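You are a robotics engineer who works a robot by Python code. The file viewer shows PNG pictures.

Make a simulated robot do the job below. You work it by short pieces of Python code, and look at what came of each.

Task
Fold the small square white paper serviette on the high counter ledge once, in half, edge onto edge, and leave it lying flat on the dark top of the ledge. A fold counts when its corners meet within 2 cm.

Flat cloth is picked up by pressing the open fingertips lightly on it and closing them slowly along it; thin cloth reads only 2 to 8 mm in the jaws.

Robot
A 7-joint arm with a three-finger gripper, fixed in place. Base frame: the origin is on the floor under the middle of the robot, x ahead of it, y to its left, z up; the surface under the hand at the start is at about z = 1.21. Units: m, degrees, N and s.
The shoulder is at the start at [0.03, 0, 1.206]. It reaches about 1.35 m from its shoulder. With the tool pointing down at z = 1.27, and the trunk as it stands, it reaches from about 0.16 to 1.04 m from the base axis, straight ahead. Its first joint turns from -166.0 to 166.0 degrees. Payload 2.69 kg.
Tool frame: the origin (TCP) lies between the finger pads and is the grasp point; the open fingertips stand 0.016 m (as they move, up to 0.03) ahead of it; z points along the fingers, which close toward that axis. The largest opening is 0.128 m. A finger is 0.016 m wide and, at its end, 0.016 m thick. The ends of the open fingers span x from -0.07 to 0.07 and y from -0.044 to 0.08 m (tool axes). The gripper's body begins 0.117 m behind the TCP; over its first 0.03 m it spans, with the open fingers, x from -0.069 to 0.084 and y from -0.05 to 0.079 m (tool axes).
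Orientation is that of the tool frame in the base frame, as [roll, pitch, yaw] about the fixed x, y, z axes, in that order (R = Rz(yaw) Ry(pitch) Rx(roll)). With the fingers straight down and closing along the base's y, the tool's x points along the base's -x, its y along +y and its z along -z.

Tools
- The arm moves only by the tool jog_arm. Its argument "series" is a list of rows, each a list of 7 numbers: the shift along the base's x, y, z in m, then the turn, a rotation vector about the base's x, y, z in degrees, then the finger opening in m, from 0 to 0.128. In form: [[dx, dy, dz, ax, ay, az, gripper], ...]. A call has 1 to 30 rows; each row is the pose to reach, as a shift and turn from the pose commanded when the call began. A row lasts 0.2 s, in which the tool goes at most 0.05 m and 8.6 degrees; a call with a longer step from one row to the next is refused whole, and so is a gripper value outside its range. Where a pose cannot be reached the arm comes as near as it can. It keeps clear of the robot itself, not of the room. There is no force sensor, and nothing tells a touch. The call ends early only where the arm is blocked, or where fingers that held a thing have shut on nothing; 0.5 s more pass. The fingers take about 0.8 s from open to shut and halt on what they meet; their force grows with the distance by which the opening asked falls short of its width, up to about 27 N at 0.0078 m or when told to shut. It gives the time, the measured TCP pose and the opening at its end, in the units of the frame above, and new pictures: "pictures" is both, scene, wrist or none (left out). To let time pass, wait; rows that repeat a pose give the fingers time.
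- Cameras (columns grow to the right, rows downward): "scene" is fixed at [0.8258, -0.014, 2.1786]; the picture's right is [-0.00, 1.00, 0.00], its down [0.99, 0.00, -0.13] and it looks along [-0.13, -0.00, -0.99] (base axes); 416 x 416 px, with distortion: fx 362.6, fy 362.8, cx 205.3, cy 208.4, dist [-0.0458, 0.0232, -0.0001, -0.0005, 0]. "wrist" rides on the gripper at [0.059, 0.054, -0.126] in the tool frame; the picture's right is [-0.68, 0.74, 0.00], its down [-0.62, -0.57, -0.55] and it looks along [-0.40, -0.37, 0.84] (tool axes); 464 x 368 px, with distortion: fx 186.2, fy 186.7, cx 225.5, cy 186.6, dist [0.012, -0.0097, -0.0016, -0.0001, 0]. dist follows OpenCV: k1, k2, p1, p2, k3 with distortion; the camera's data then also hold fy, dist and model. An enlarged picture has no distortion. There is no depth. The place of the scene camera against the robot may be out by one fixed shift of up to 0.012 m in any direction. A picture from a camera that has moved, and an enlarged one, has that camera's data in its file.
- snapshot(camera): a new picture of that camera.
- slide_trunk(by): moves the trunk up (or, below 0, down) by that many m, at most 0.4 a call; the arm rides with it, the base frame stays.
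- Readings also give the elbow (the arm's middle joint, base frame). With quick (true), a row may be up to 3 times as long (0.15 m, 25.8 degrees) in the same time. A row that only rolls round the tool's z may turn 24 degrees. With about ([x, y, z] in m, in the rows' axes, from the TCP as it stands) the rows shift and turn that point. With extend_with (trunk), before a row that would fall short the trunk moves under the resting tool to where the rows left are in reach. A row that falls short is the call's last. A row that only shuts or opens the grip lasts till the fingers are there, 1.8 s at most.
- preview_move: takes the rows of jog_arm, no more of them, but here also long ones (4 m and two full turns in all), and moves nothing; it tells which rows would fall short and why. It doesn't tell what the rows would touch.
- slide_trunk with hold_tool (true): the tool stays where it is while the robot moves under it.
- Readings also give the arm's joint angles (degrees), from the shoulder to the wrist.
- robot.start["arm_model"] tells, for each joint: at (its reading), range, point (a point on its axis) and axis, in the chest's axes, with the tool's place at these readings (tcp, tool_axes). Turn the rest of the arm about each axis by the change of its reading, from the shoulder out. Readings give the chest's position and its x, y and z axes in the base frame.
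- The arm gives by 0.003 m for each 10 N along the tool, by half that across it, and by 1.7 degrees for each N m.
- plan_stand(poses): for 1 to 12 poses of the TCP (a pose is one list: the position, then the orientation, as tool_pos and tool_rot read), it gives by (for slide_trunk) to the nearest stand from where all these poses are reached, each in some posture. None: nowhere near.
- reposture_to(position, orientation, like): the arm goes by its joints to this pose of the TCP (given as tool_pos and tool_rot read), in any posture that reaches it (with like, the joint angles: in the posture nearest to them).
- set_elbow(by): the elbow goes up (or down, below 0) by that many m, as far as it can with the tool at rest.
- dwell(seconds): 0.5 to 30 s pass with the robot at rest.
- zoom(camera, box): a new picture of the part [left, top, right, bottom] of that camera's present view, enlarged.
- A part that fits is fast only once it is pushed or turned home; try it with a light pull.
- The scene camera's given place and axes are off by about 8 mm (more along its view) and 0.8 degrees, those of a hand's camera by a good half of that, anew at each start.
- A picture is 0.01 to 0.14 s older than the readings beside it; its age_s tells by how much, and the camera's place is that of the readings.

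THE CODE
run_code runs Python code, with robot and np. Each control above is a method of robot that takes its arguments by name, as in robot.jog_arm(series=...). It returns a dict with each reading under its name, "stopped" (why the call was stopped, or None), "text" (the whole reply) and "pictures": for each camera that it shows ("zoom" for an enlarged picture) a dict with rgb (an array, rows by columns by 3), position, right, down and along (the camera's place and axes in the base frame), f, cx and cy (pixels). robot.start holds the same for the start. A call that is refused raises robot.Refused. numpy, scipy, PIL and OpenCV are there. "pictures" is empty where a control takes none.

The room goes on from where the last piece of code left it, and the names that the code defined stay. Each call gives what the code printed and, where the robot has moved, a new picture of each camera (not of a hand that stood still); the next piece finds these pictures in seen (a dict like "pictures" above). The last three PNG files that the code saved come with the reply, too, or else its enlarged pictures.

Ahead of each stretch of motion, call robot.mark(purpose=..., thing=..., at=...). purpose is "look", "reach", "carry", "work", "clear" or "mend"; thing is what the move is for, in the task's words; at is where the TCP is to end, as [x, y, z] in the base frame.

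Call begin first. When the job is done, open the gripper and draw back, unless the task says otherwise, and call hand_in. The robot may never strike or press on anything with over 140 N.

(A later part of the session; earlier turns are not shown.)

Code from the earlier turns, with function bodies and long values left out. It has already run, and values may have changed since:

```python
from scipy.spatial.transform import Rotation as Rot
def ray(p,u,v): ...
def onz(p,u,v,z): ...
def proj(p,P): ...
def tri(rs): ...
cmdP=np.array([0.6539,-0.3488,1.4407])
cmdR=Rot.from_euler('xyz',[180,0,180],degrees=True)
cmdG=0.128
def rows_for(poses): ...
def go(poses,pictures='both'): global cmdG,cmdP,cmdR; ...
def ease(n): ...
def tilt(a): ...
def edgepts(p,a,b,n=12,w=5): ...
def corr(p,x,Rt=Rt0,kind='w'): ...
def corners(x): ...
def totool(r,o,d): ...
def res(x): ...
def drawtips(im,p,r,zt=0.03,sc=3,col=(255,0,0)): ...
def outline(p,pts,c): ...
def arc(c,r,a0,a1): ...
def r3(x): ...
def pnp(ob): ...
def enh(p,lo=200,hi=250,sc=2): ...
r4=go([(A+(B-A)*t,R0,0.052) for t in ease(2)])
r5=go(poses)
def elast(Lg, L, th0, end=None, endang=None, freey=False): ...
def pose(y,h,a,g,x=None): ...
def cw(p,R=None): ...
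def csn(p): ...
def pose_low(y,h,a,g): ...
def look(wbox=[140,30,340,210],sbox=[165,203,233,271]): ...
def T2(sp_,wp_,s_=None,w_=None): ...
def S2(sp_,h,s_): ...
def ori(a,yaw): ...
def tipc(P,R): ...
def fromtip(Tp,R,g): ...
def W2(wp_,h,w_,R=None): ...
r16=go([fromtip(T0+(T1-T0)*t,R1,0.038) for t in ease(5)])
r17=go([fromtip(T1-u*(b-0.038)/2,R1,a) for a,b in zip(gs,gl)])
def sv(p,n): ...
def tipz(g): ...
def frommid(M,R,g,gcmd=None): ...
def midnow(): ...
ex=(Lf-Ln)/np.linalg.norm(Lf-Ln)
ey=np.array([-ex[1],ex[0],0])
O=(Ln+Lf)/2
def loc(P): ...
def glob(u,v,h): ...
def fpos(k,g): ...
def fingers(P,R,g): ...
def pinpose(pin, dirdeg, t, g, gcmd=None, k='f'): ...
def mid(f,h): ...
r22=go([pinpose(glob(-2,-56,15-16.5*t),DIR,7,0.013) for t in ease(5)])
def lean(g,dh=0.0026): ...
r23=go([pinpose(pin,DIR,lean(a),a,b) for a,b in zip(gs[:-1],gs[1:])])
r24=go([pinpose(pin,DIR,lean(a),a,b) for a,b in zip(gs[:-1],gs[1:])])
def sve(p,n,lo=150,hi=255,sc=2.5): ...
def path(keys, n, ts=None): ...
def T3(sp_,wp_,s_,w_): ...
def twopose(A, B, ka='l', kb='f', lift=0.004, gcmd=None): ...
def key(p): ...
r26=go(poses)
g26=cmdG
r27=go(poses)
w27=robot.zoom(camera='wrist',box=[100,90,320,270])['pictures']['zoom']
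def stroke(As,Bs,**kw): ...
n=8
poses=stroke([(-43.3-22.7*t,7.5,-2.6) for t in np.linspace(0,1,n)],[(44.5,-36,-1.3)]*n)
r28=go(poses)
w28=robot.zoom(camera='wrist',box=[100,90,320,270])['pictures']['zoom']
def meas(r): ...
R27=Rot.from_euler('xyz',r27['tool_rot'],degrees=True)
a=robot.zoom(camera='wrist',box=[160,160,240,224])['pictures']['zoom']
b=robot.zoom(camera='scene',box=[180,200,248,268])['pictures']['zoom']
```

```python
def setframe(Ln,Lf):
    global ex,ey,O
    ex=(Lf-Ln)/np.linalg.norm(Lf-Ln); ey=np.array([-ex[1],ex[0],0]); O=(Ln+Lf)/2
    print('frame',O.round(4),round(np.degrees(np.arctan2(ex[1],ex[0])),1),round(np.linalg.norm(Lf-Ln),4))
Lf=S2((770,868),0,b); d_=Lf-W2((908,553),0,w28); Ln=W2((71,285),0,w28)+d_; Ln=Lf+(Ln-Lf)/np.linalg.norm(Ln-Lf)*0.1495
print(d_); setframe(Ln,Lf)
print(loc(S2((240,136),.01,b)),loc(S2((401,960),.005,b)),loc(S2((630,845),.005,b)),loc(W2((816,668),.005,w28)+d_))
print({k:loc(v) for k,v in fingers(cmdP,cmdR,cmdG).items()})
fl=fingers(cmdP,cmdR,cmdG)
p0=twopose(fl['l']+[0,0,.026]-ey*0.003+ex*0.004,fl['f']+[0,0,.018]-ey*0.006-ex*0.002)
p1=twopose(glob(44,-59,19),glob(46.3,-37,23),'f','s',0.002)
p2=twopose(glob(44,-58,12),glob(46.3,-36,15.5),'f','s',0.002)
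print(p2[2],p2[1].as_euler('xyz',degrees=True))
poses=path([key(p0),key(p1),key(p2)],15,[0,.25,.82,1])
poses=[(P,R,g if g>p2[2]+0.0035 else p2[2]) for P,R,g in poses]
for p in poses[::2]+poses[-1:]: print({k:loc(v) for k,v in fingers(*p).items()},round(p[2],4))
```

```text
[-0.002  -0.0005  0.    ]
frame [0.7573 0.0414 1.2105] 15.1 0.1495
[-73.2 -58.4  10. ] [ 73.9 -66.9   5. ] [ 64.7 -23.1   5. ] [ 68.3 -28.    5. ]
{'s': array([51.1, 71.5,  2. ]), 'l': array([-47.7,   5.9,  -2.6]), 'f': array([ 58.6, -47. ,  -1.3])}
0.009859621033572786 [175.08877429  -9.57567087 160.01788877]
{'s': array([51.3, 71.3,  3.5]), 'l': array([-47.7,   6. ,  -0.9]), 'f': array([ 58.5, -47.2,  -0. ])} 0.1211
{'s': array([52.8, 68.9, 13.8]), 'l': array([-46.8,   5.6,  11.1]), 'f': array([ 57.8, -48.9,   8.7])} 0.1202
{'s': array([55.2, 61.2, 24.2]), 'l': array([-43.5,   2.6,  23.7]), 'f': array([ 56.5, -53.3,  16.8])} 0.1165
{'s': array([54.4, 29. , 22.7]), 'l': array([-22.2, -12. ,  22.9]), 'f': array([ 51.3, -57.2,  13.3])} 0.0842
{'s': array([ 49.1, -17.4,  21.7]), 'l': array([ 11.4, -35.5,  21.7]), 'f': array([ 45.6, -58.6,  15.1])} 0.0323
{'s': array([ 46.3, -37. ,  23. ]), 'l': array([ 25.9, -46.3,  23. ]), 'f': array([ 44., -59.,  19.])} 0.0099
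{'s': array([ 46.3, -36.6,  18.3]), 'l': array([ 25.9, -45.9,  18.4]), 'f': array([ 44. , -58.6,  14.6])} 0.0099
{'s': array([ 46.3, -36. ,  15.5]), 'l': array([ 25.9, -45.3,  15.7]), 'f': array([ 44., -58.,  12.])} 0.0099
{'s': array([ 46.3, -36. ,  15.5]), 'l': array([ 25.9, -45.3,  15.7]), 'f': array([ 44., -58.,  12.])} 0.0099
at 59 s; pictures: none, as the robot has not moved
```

```python
p0=twopose(fl['l']+[0,0,.030]-ey*0.003+ex*0.005,fl['f']+[0,0,.024]-ey*0.007-ex*0.002,lift=0.008)
pm=twopose(glob(46,-63,34),glob(50,-20,41),'f','s',0.003)
p1=twopose(glob(44,-63,28),glob(46.3,-41,32),'f','s',0.002)
p2=twopose(glob(44,-59,11),glob(46.3,-37,14.5),'f','s',0.002)
poses=path([key(p0),key(pm),key(p1),key(p2)],16,[0,.25,.58,.8,1])
gs=[p[2] for p in poses[1:]]+[p2[2]]
poses=[(P,R,g if g>p2[2]+0.0035 else p2[2]) for (P,R,_),g in zip(poses,gs)]
robot.mark(purpose='mend',thing='paper serviette',at=(p2[0]-[0,0,0.012]).round(4).tolist())
r29=go(poses)
w29=robot.zoom(camera='wrist',box=[90,50,310,230])['pictures']['zoom']; sv(w29,'a.png')
s29=robot.zoom(camera='scene',box=[180,200,248,268])['pictures']['zoom']; sv(s29,'b.png')
```

```text
clock: 62.4
tool_pos: [0.8127, 0.0027, 1.252]
tool_rot: [174.9, -9.5, 160.0]
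gripper_width: 0.01
joint angles: [2.6, 23.2, 16.5, 68.4, 7.9, 79.6, 15.9]
elbow: [0.3505, -0.0123, 1.6449]
joints allow a turn about the tool's z of: [150.0, -180.0]
trunk travel left (down, up): [-0.153, 0.197]
chest position: [0.0007, 0.0002, 1.2048]
chest axes: [[1.0, 0.0001, -0.0002], [-0.0001, 1.0, -0.0001], [0.0002, 0.0001, 1.0]]
stopped None cmd [0.8108 0.0017 1.2524] err [ 0.0019  0.001  -0.0004]
at 62 s; pictures: scene, wrist, a.png, b.png
```

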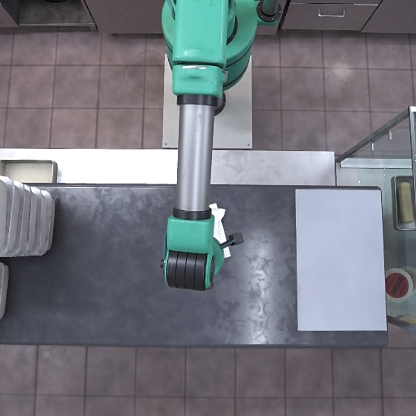

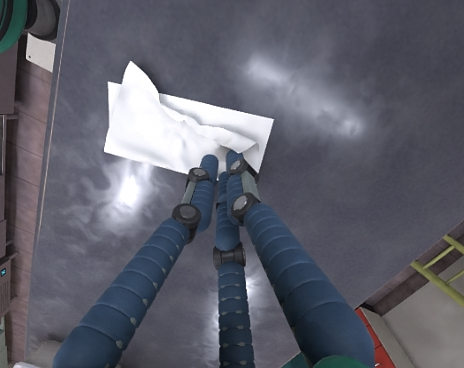

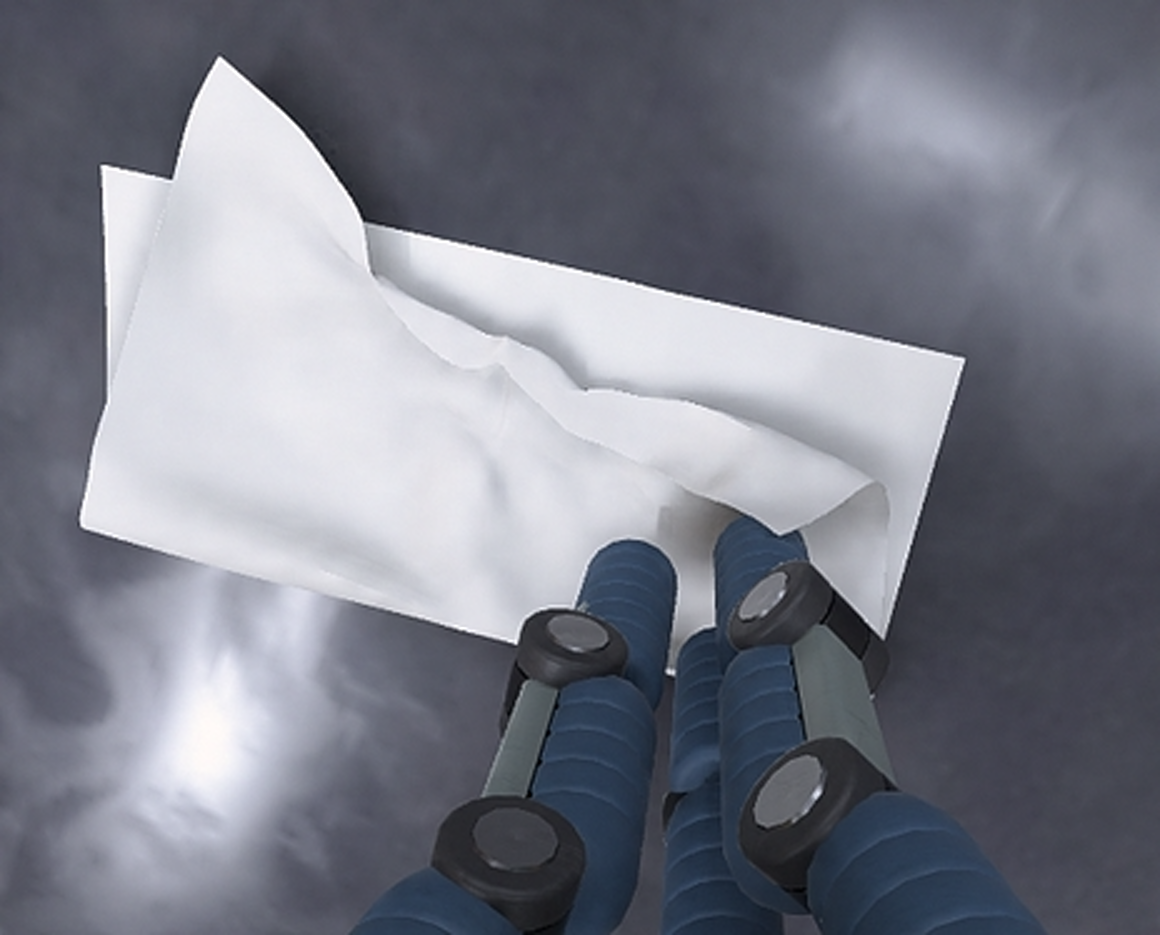

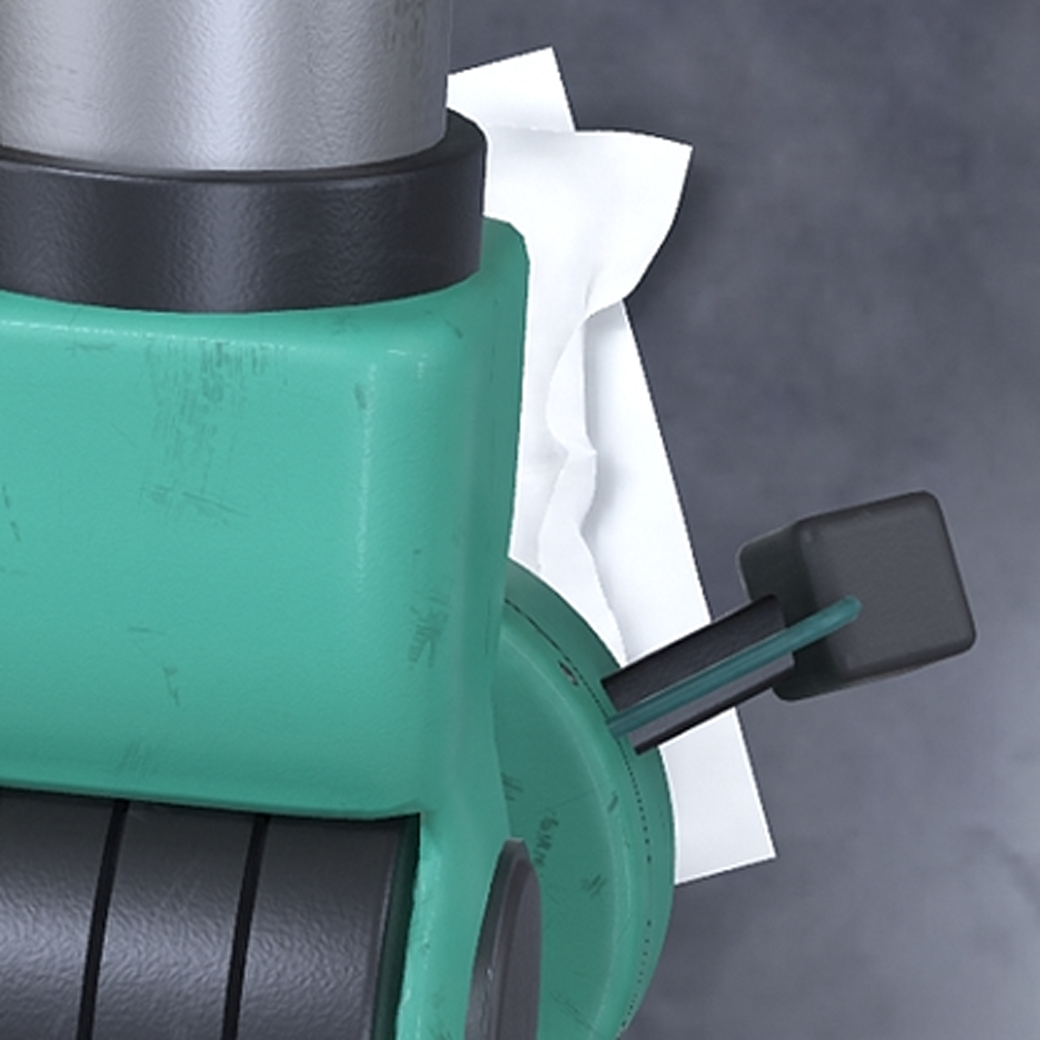

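```python
print(loc(S2((552,47),0,s29)),loc(S2((776,856),0,s29)),T3((692,147),(219,56),s29,w29))
g0=cmdG
poses=[twopose(glob(44,-59+t,11-12.5*t),glob(46.3,-37+t,14.5-12.5*t),'f','s',0.002,gcmd=g0) for t in ease(4)]
ds=[22.1,26,31,37,43,49,54,59,62]; hs=[2,2.6,3.4,4.4,5.4,5.6,4.8,3.4,2.0]; ls=[2,2.2,2.6,3,3.5,4,4.5,5,5.5]
dv=np.array([0.104,0.9946])
ps=[twopose(glob(44,-58,-1.5),glob(44+dv[0]*d,-58+dv[1]*d,h),'f','s',l/1000) for d,h,l in zip(ds,hs,ls)]
gs=[p[2] for p in ps[1:]]+[ps[-1][2]]
poses+=[(p[0],p[1],g) for p,g in zip(ps,gs)]
r30=go(poses)
print({k:loc(v) for k,v in fingers(*meas(r30)).items()})
w30=robot.zoom(camera='wrist',box=[90,70,310,250])['pictures']['zoom']; sv(w30,'a.png')
s30=robot.zoom(camera='scene',box=[180,200,248,268])['pictures']['zoom']; sv(s30,'b.png')
```

```text
[-76.1   0.    0. ] [73.   1.6  0. ] (array([-51.8,  18.7,   4.4]), np.float64(0.001))
clock: 65.5
tool_pos: [0.7943, 0.0237, 1.2448]
tool_rot: [-179.9, -6.4, 159.2]
gripper_width: 0.0565
joint angles: [-0.8, 20.4, 17.8, 71.6, 2.4, 76.3, 20.9]
elbow: [0.3322, 0.0015, 1.6543]
joints allow a turn about the tool's z of: [150.0, -190.0]
trunk travel left (down, up): [-0.153, 0.197]
chest position: [0.0006, 0.0, 1.2048]
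chest axes: [[1.0, 0.0001, 0.0], [-0.0001, 1.0, 0.0001], [0.0, -0.0001, 1.0]]
stopped None cmd [0.7957 0.0234 1.2422] err [-0.0014  0.0003  0.0026]
{'s': array([49.6,  4.5,  4.7]), 'l': array([ -7.5, -21.2,   8.3]), 'f': array([ 43. , -57.8,   1.3])}
at 66 s; pictures: scene, wrist, a.png, b.png
```

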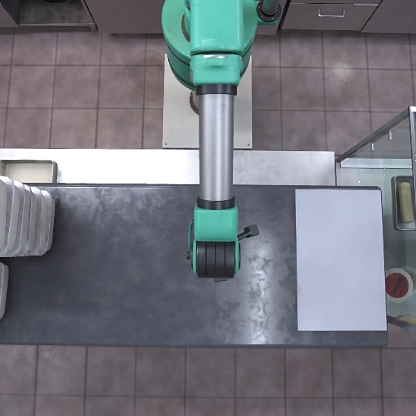

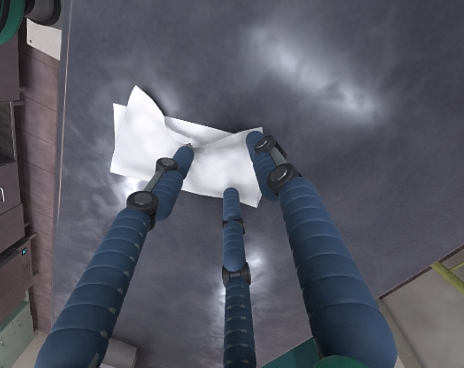

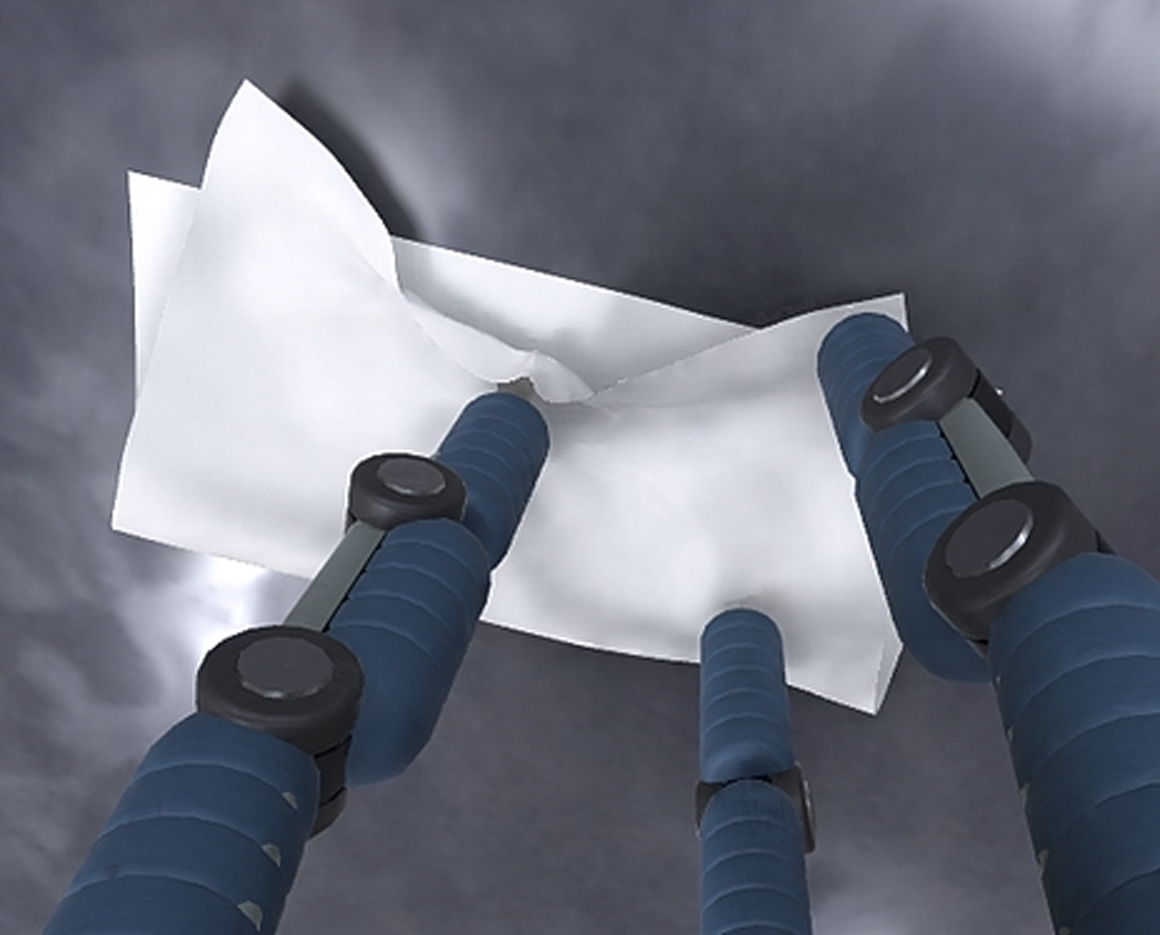

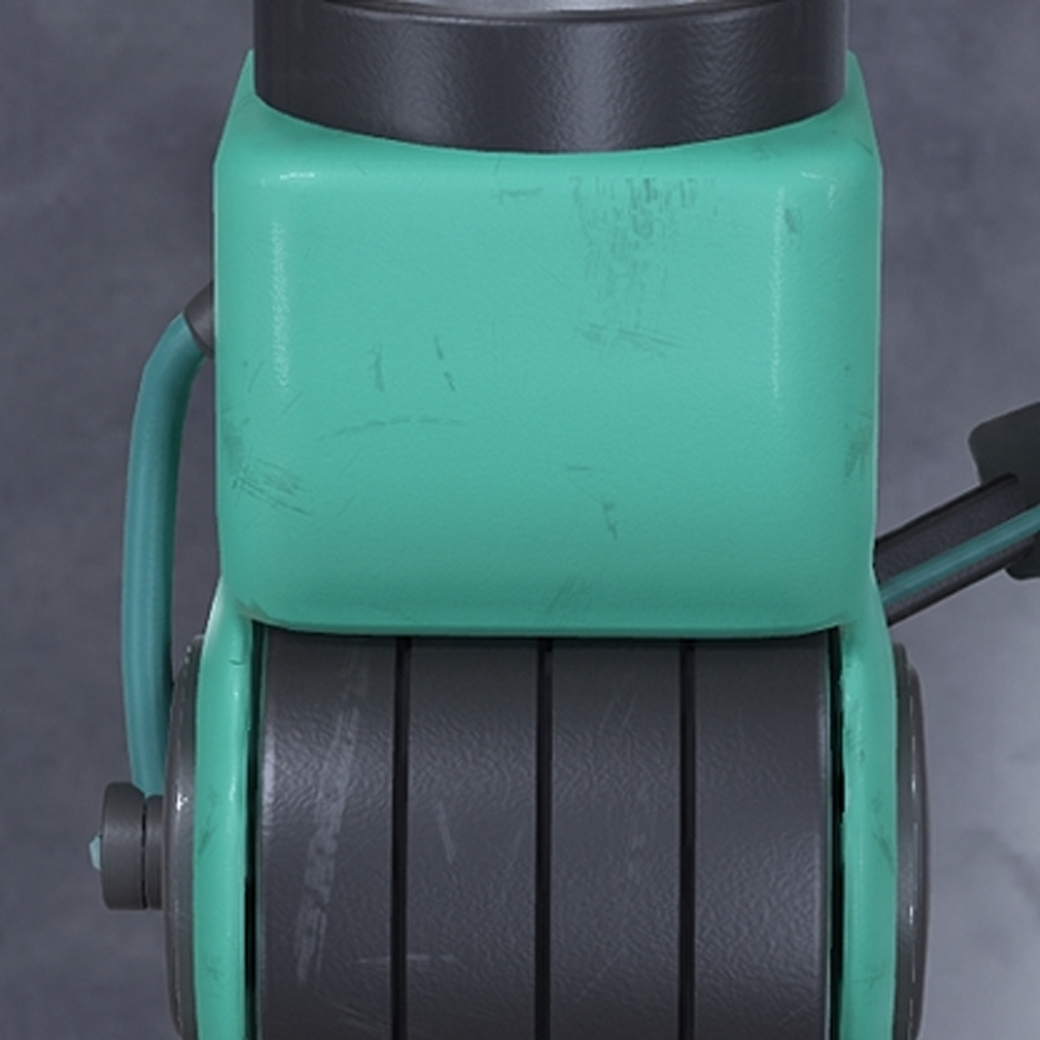

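```python
a=robot.zoom(camera='wrist',box=[155,105,235,169])['pictures']['zoom']; sve(a,'a.png',100,245)
for nm,a_,h in (('low near',(127,171),0),('low far',(1002,392),0),('top near',(246,79),.008),('top far',(903,293),.005),('notch',(535,351),.012),('kink',(595,399),.005),('trans',(400,288),.008),('fold near',(112,527),.01),('fold far',(875,715),.005),('fold mid',(485,623),.006)):
    print(nm,loc(W2(a_,h,w30)))
```

```text
low near [-74.1   4.9   0. ]
low far [74.6  2.2  0. ]
top near [-49.8  23.6   8. ]
top far [53.1 15.   5. ]
notch [-1.9 -5.4 12. ]
kink [  7.8 -13.3   5. ]
trans [-25.5  -1.5   8. ]
fold near [-76.2 -56.5  10. ]
fold far [ 71.6 -63.6   5. ]
fold mid [ -6.6 -61.8   6. ]
at 66 s; pictures: a.png
```

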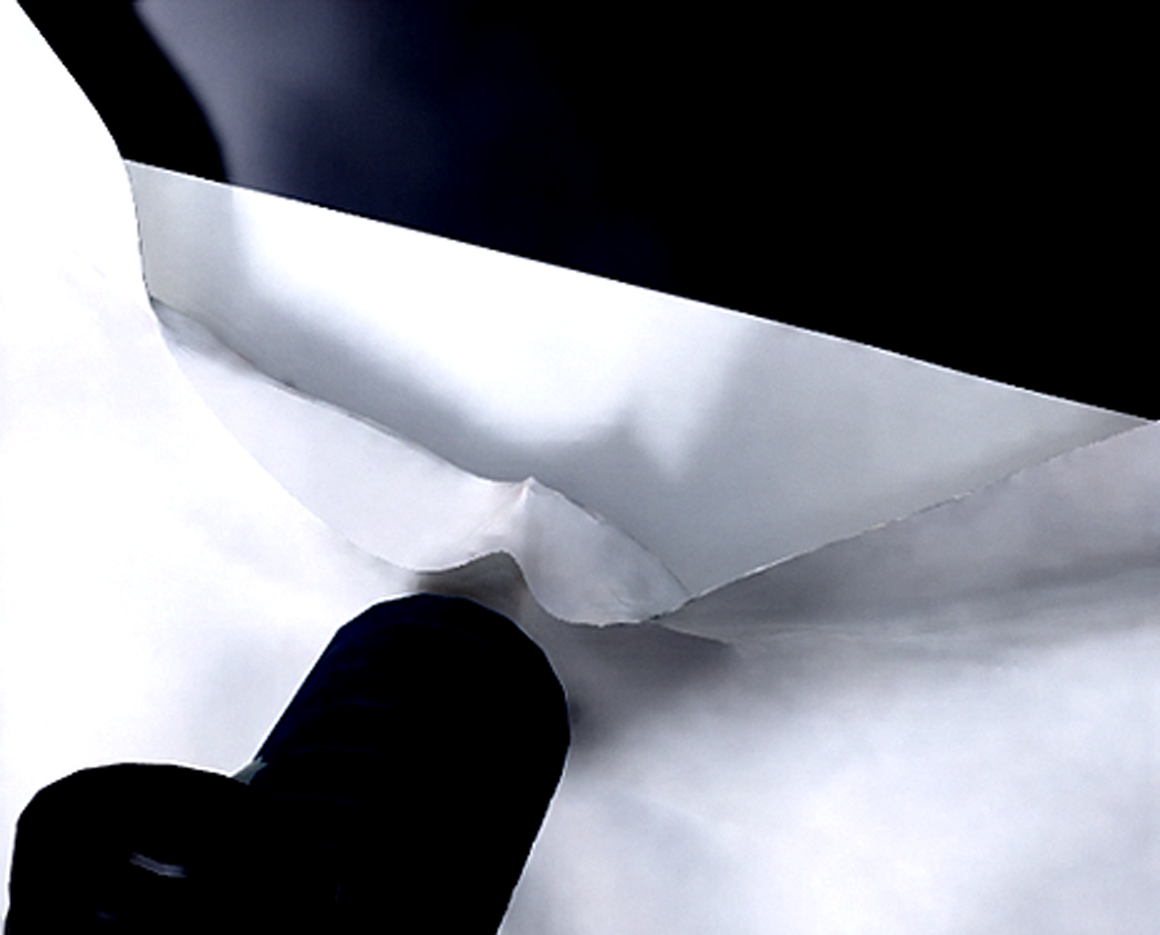

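```python
fl=fingers(cmdP,cmdR,cmdG)
p0=twopose(glob(-11,-23,17),glob(50,4.5,6),'l','s',0.003)
p1=twopose(glob(-40,8,20),glob(49.5,5.5,6),'l','s',0.005)
p2=twopose(glob(-43,11,6),glob(49.5,6,4),'l','s',0.008)
poses=path([key(p0),key(p1),key(p2)],11,[0,.28,.76,1])
gs=[p[2] for p in poses[1:]]+[p2[2]]
for p in poses: print({k:loc(v) for k,v in fingers(*p).items()},round(p[2],4))
poses=[(P,R,g if g<p2[2]-0.0035 else p2[2]) for (P,R,_),g in zip(poses,gs)]
robot.mark(purpose='mend',thing='paper serviette',at=(p2[0]-[0,0,0.007]).round(4).tolist())
r31=go(poses)
w31=robot.zoom(camera='wrist',box=[110,80,330,260])['pictures']['zoom']; sv(w31,'a.png')
```

```text
{'s': array([50.4,  3.6,  2.3]), 'l': array([ -6.2, -22.1,   6.5]), 'f': array([ 44.1, -58.2,  -0.4])} 0.0559
{'s': array([50.3,  3.5,  3.2]), 'l': array([ -6.6, -22.5,   8.7]), 'f': array([ 44.2, -59. ,   2.8])} 0.0565
{'s': array([50.1,  3.5,  4.5]), 'l': array([ -7.6, -23. ,  12. ]), 'f': array([ 44.2, -60.1,   7.5])} 0.0578
{'s': array([50. ,  3.7,  5.6]), 'l': array([ -9.2, -23.2,  15.4]), 'f': array([ 44.2, -61.4,  12.3])} 0.0598
{'s': array([50. ,  4.7,  6. ]), 'l': array([-11.3, -22.9,  17.1]), 'f': array([ 44. , -62.7,  14.5])} 0.0627
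{'s': array([49.9,  6.4,  5.9]), 'l': array([-17. , -19.1,  17.7]), 'f': array([ 39.4, -64.8,  15.2])} 0.0678
{'s': array([49.8,  7.4,  5.9]), 'l': array([-25.8, -11. ,  18.6]), 'f': array([ 28.7, -67.9,  16.1])} 0.075
{'s': array([49.7,  7. ,  6. ]), 'l': array([-33.9,  -1.2,  19.5]), 'f': array([ 15.8, -70.3,  17.2])} 0.0822
{'s': array([49.5,  5.8,  6.1]), 'l': array([-38.8,   6.1,  20. ]), 'f': array([  5.8, -71.4,  17.9])} 0.0873
{'s': array([49.5,  5.5,  5.8]), 'l': array([-40.6,   8.8,  19.3]), 'f': array([  2.3, -71.6,  17.7])} 0.0893
{'s': array([49.6,  5.5,  5.2]), 'l': array([-41.8,  10.1,  15.2]), 'f': array([  0.5, -71.6,  16.3])} 0.0903
{'s': array([49.6,  5.7,  4.6]), 'l': array([-42.6,  10.8,  10.5]), 'f': array([ -0.5, -71.4,  14.6])} 0.0908
{'s': array([49.5,  5.9,  4.2]), 'l': array([-42.9,  11. ,   7.2]), 'f': array([ -0.8, -71.3,  13.4])} 0.091
{'s': array([49.5,  6. ,  4. ]), 'l': array([-43.,  11.,   6.]), 'f': array([ -0.9, -71.2,  13. ])} 0.091
clock: 69.4
tool_pos: [0.7632, 0.0264, 1.2441]
tool_rot: [-176.0, 4.4, 132.2]
gripper_width: 0.0913
joint angles: [-4.4, 12.5, 21.1, 79.4, -6.5, 67.7, 54.9]
elbow: [0.2778, 0.0215, 1.6803]
joints allow a turn about the tool's z of: [110.0, -220.0]
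trunk travel left (down, up): [-0.153, 0.197]
chest position: [0.0007, 0.0001, 1.2048]
chest axes: [[1.0, 0.0001, -0.0002], [-0.0001, 1.0, 0.0], [0.0002, 0.0, 1.0]]
stopped None cmd [0.7639 0.0271 1.2438] err [-0.0007 -0.0007  0.0003]
at 69 s; pictures: scene, wrist, a.png
```

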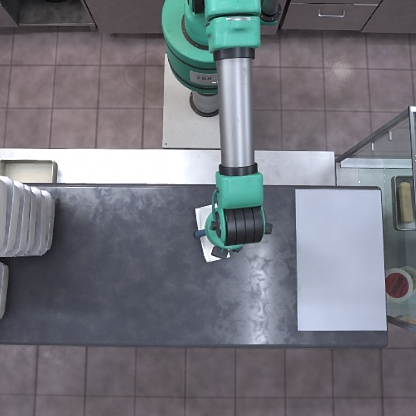

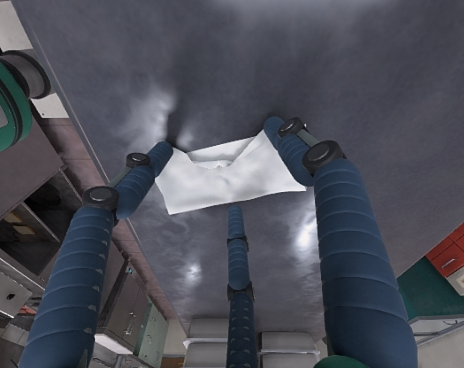

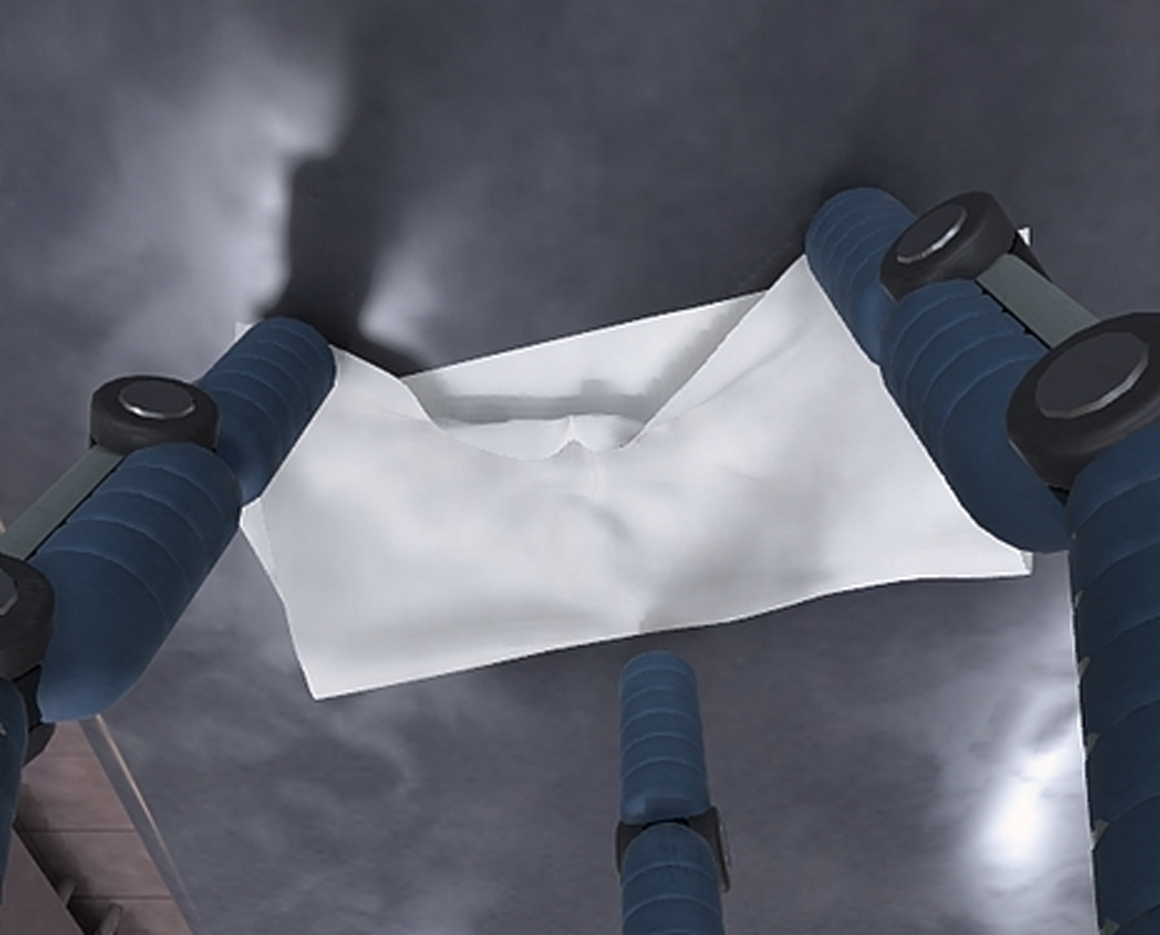

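```python
for nm,a_,h in (('low edge',(402,378),0),('low edge',(768,289),0),('low far',(1029,228),0),('top near',(236,323),.005),('edge n',(332,346),.004),('edge f',(805,254),.003),('edge f2',(768,290),.003),('side n',(262,495),.004),('notch',(570,416),.012),('kink',(648,423),.005),('fold near',(314,698),.01),('fold far',(1031,573),.005),('fold mid',(640,633),.006)):
    print(nm,loc(W2(a_,h,w31)))
print({k:loc(v) for k,v in fingers(*meas(r31)).items()})
a=robot.zoom(camera='wrist',box=[240,100,320,164])['pictures']['zoom']; sv(a,'a.png')
s31=robot.zoom(camera='scene',box=[180,200,248,268])['pictures']['zoom']; sv(s31,'b.png')
```

```text
low edge [-27.9   0.4   0. ]
low edge [36.5 -0.2  0. ]
low far [77.6 -1.   0. ]
top near [-48.   19.3   5. ]
edge n [-35.2  10.9   4. ]
edge f [43.   5.4  3. ]
edge f2 [36.3  1.1  3. ]
side n [-61.3 -13.7   4. ]
notch [ 0.7 -7.9 12. ]
kink [ 12.  -16.8   5. ]
fold near [-72.9 -61.5  10. ]
fold far [ 76.1 -69.9   5. ]
fold mid [ -1.8 -64.8   6. ]
{'s': array([48.8,  5.5,  4.3]), 'l': array([-43.9,  10.6,   6.4]), 'f': array([ -1.7, -71.9,  13.5])}
at 70 s; pictures: a.png, b.png
```

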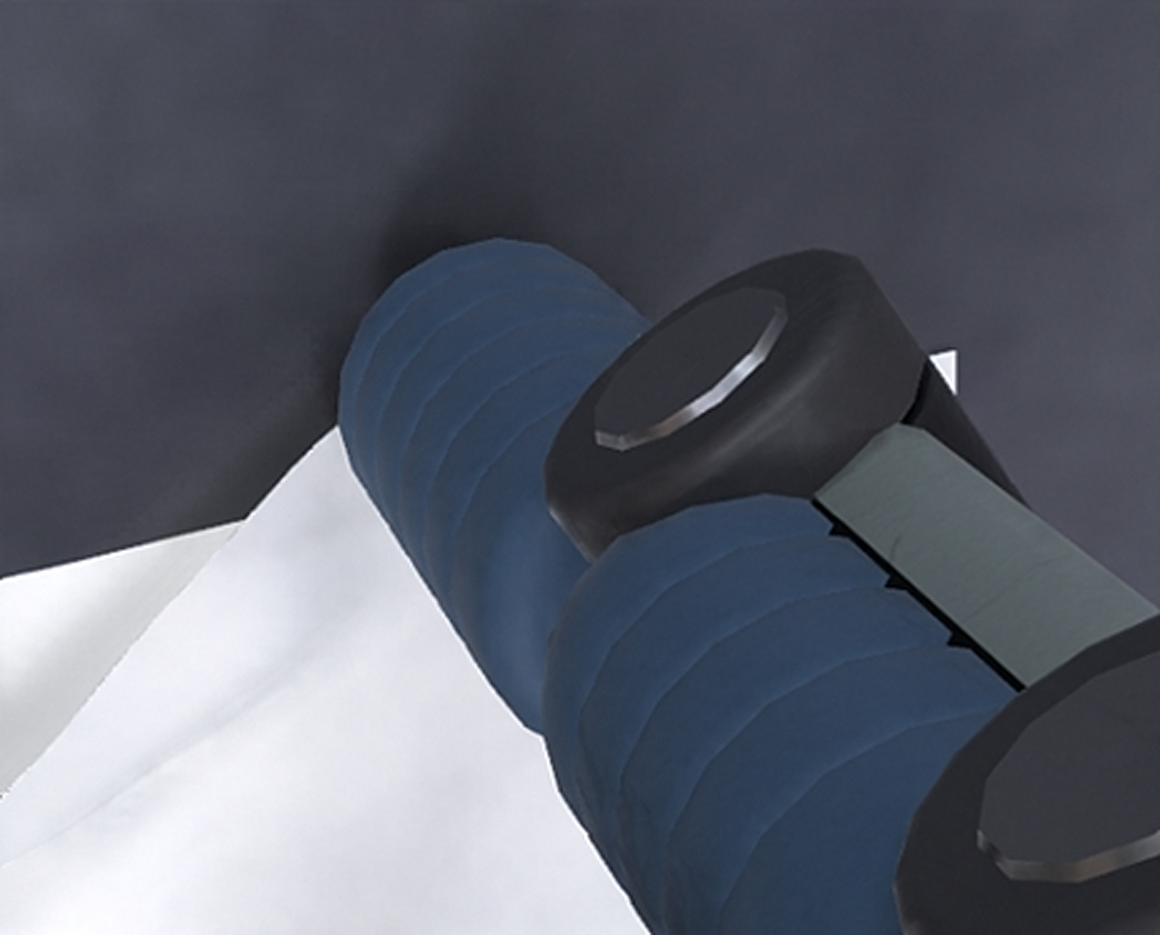

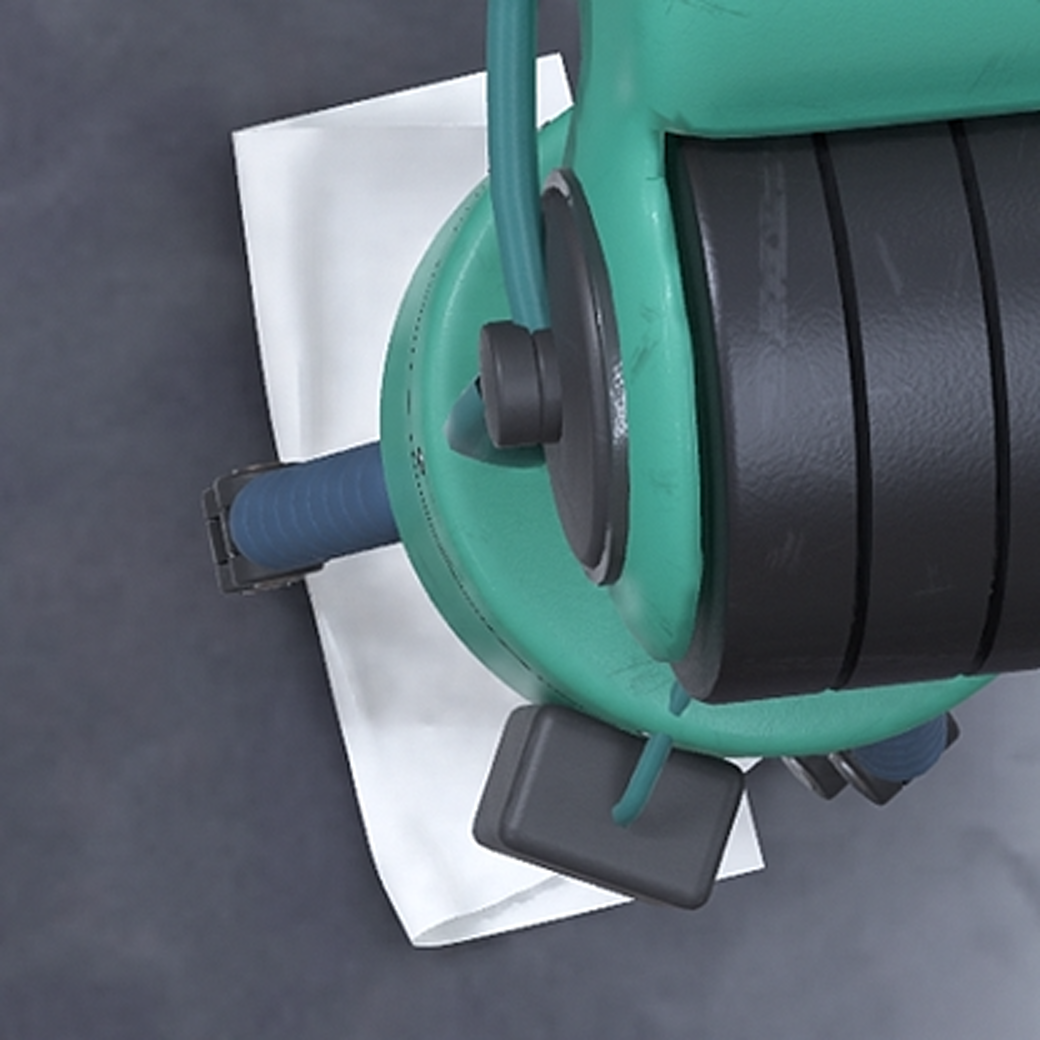

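```python
g0=cmdG
poses=[twopose(glob(-43+1*t,11-1.5*t,6-9.2*t),glob(49.5+1*t,6-2*t,4-7.2*t),'l','s',0.008-0.005*t,gcmd=g0) for t in ease(3)]
n=10; tt=np.linspace(0,1,n)
poses+=stroke([(-42-16*t,9.5,-3.2) for t in tt],[(50.5+15.5*t,4+1*t,-3.2) for t in tt],ka='l',kb='s',lift=0.003)
print([round(float(p[2]),4) for p in poses])
r32=go(poses)
print({k:loc(v) for k,v in fingers(*meas(r32)).items()})
w32=robot.zoom(camera='wrist',box=[110,80,330,260])['pictures']['zoom']; sv(w32,'a.png')
s32=robot.zoom(camera='scene',box=[180,200,248,268])['pictures']['zoom']; sv(s32,'b.png')
```

```text
[0.091, 0.091, 0.091, 0.095, 0.0991, 0.1031, 0.1071, 0.1111, 0.1152, 0.1192, 0.1232, 0.1273, 0.1273]
clock: 72.3
tool_pos: [0.7668, 0.0154, 1.2279]
tool_rot: [-179.3, 1.2, 132.7]
gripper_width: 0.128
joint angles: [-1.7, 12.7, 21.7, 79.9, -1.4, 65.4, 49.5]
elbow: [0.2819, 0.0085, 1.6787]
joints allow a turn about the tool's z of: [120.0, -220.0]
trunk travel left (down, up): [-0.153, 0.197]
chest position: [0.0004, 0.0001, 1.2049]
chest axes: [[1.0, 0.0001, 0.0001], [-0.0001, 1.0, 0.0], [-0.0001, 0.0, 1.0]]
stopped None cmd [0.7673 0.015  1.2248] err [-0.0005  0.0004  0.0031]
{'s': array([66.2,  5.4,  0.3]), 'l': array([-58.4,  10.6,   0.3]), 'f': array([ -0.7, -99.9,   2.9])}
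at 72 s; pictures: scene, wrist, a.png, b.png
```

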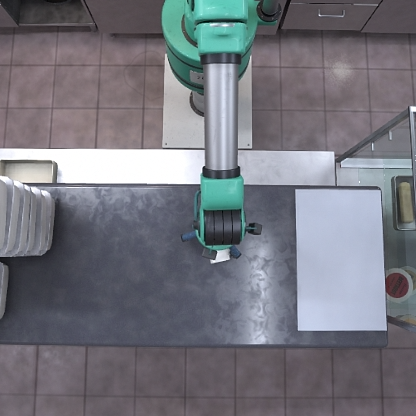

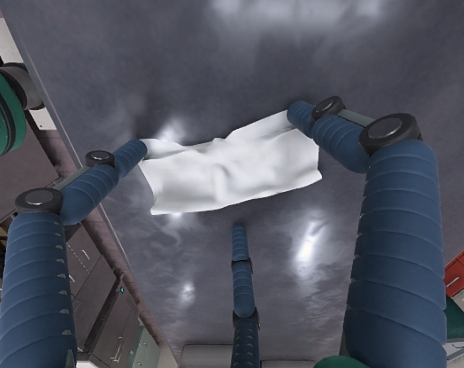

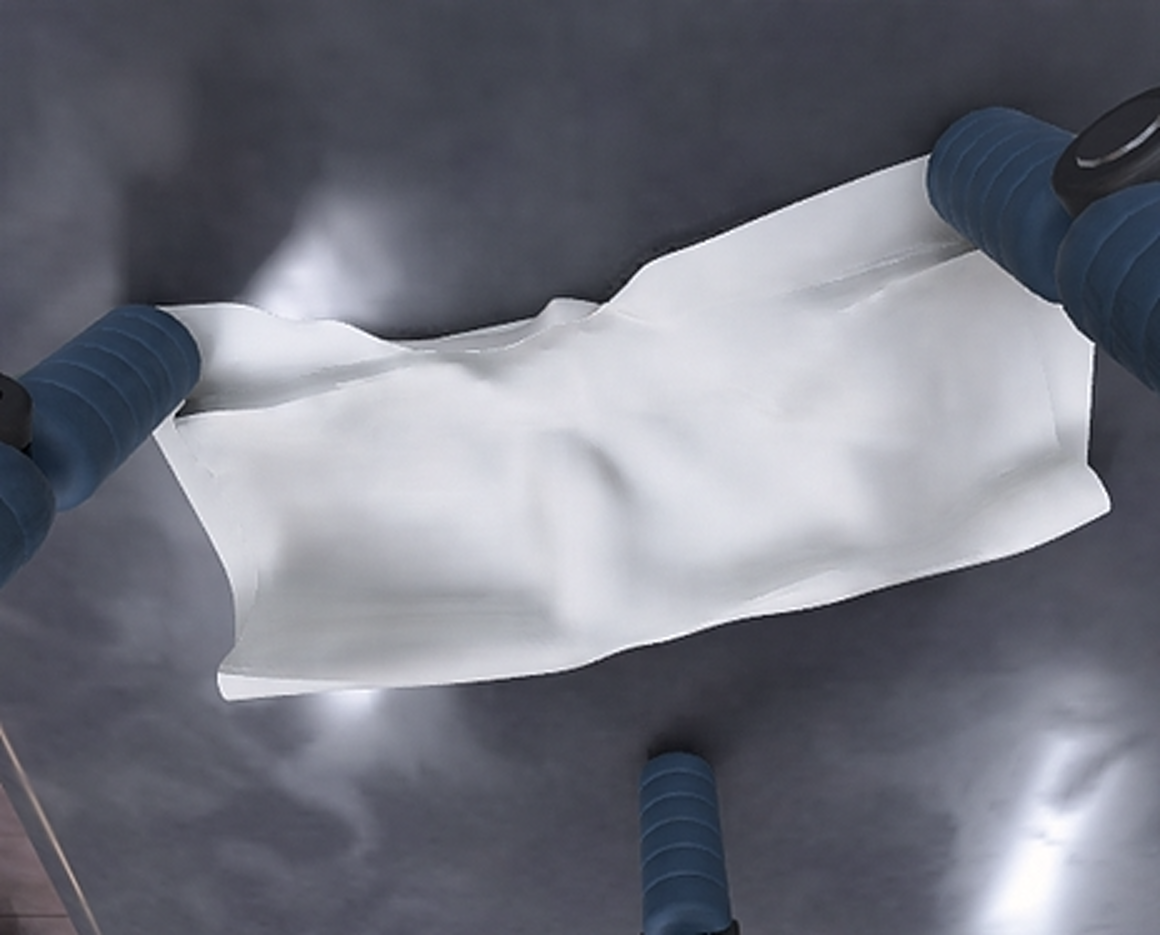

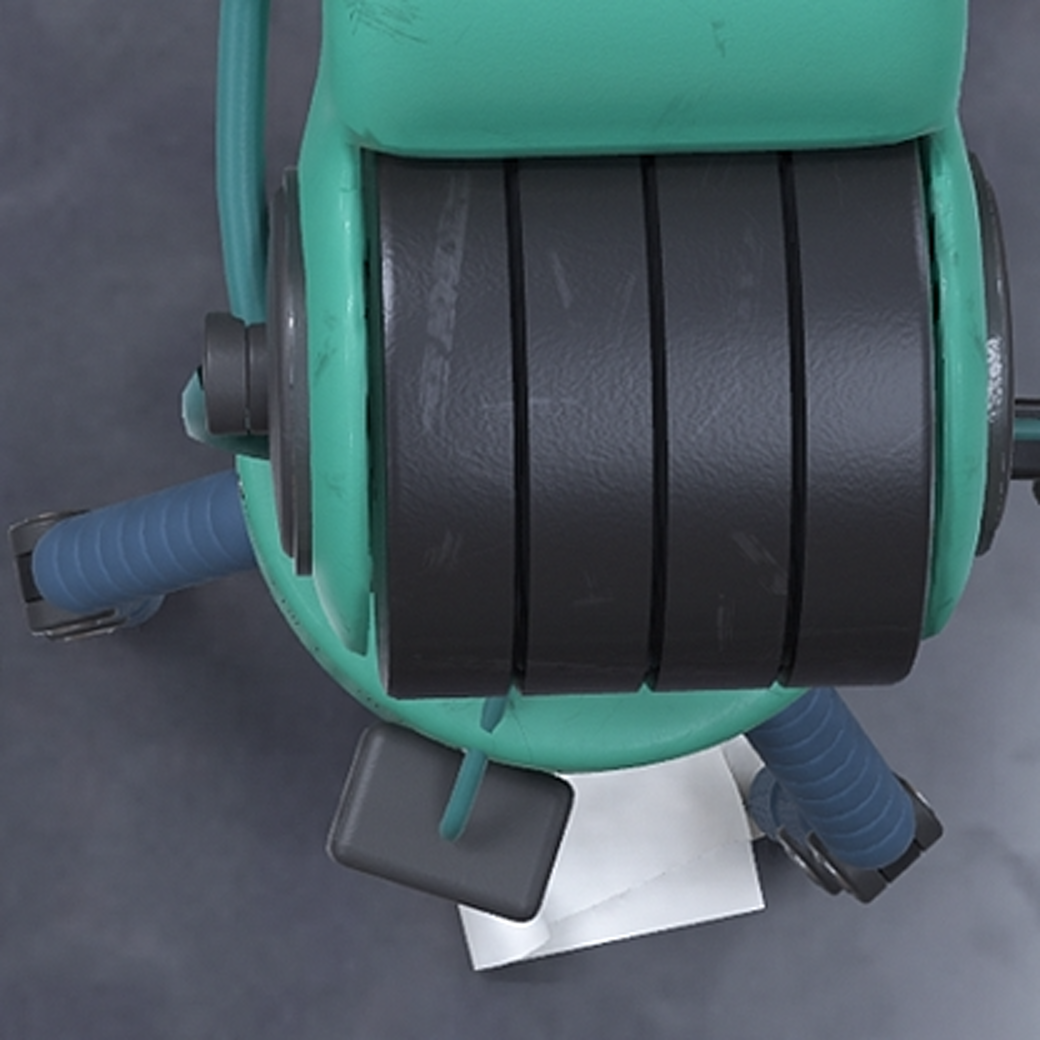

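```python
for nm,a_,h in (('low edge',(385,342),0),('low edge',(535,318),0),('low side n',(153,432),0),('low side n',(232,580),0),('top side n',(175,420),.006),('edge n',(160,307),.002),('edge n',(245,304),.004),('edge n',(340,322),.004),('edge mid',(480,350),.008),('notch',(555,298),.008),('edge f',(648,263),.004),('edge f',(928,154),.002),('low side f',(1094,345),0),('fold near',(226,699),.012),('fold far',(1110,505),.012),('fold mid',(660,641),.007)):
    print(nm,loc(W2(a_,h,w32)))
for a_,h in (((765,907),0),((476,969),.008),((752,838),.004),((548,930),.004)): print(loc(S2(a_,h,s32)))
a=robot.zoom(camera='wrist',box=[170,115,250,179])['pictures']['zoom']; sve(a,'a.png',100,240)
a=robot.zoom(camera='wrist',box=[125,120,245,220])['pictures']['zoom']; sve(a,'b.png',100,240)
a=robot.zoom(camera='wrist',box=[215,100,335,200])['pictures']['zoom']; sve(a,'c.png',100,240)
```

```text
low edge [-22.7   2.9   0. ]
low edge [0.7 0.6 0. ]
low side n [-65.1  -1.9   0. ]
low side n [-66.7 -32.4   0. ]
top side n [-56.9   1.3   6. ]
edge n [-52.2  17.2   2. ]
edge n [-38.8  14.8   4. ]
edge n [-26.6   8.8   4. ]
edge mid [-7.1  0.9  8. ]
notch [5.7 5.6 8. ]
edge f [19.3  5.7  4. ]
edge f [59.3  9.9  2. ]
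low side f [ 82.2 -25.2   0. ]
fold near [-72.3 -49.3  12. ]
fold far [ 80.3 -46.8  12. ]
fold mid [  5.6 -60.    7. ]
[81.1 -2.5  0. ]
[ 78.7 -54.6   8. ]
[68.8 -1.9  4. ]
[ 75.4 -40.7   4. ]
at 72 s; pictures: a.png, b.png, c.png
```

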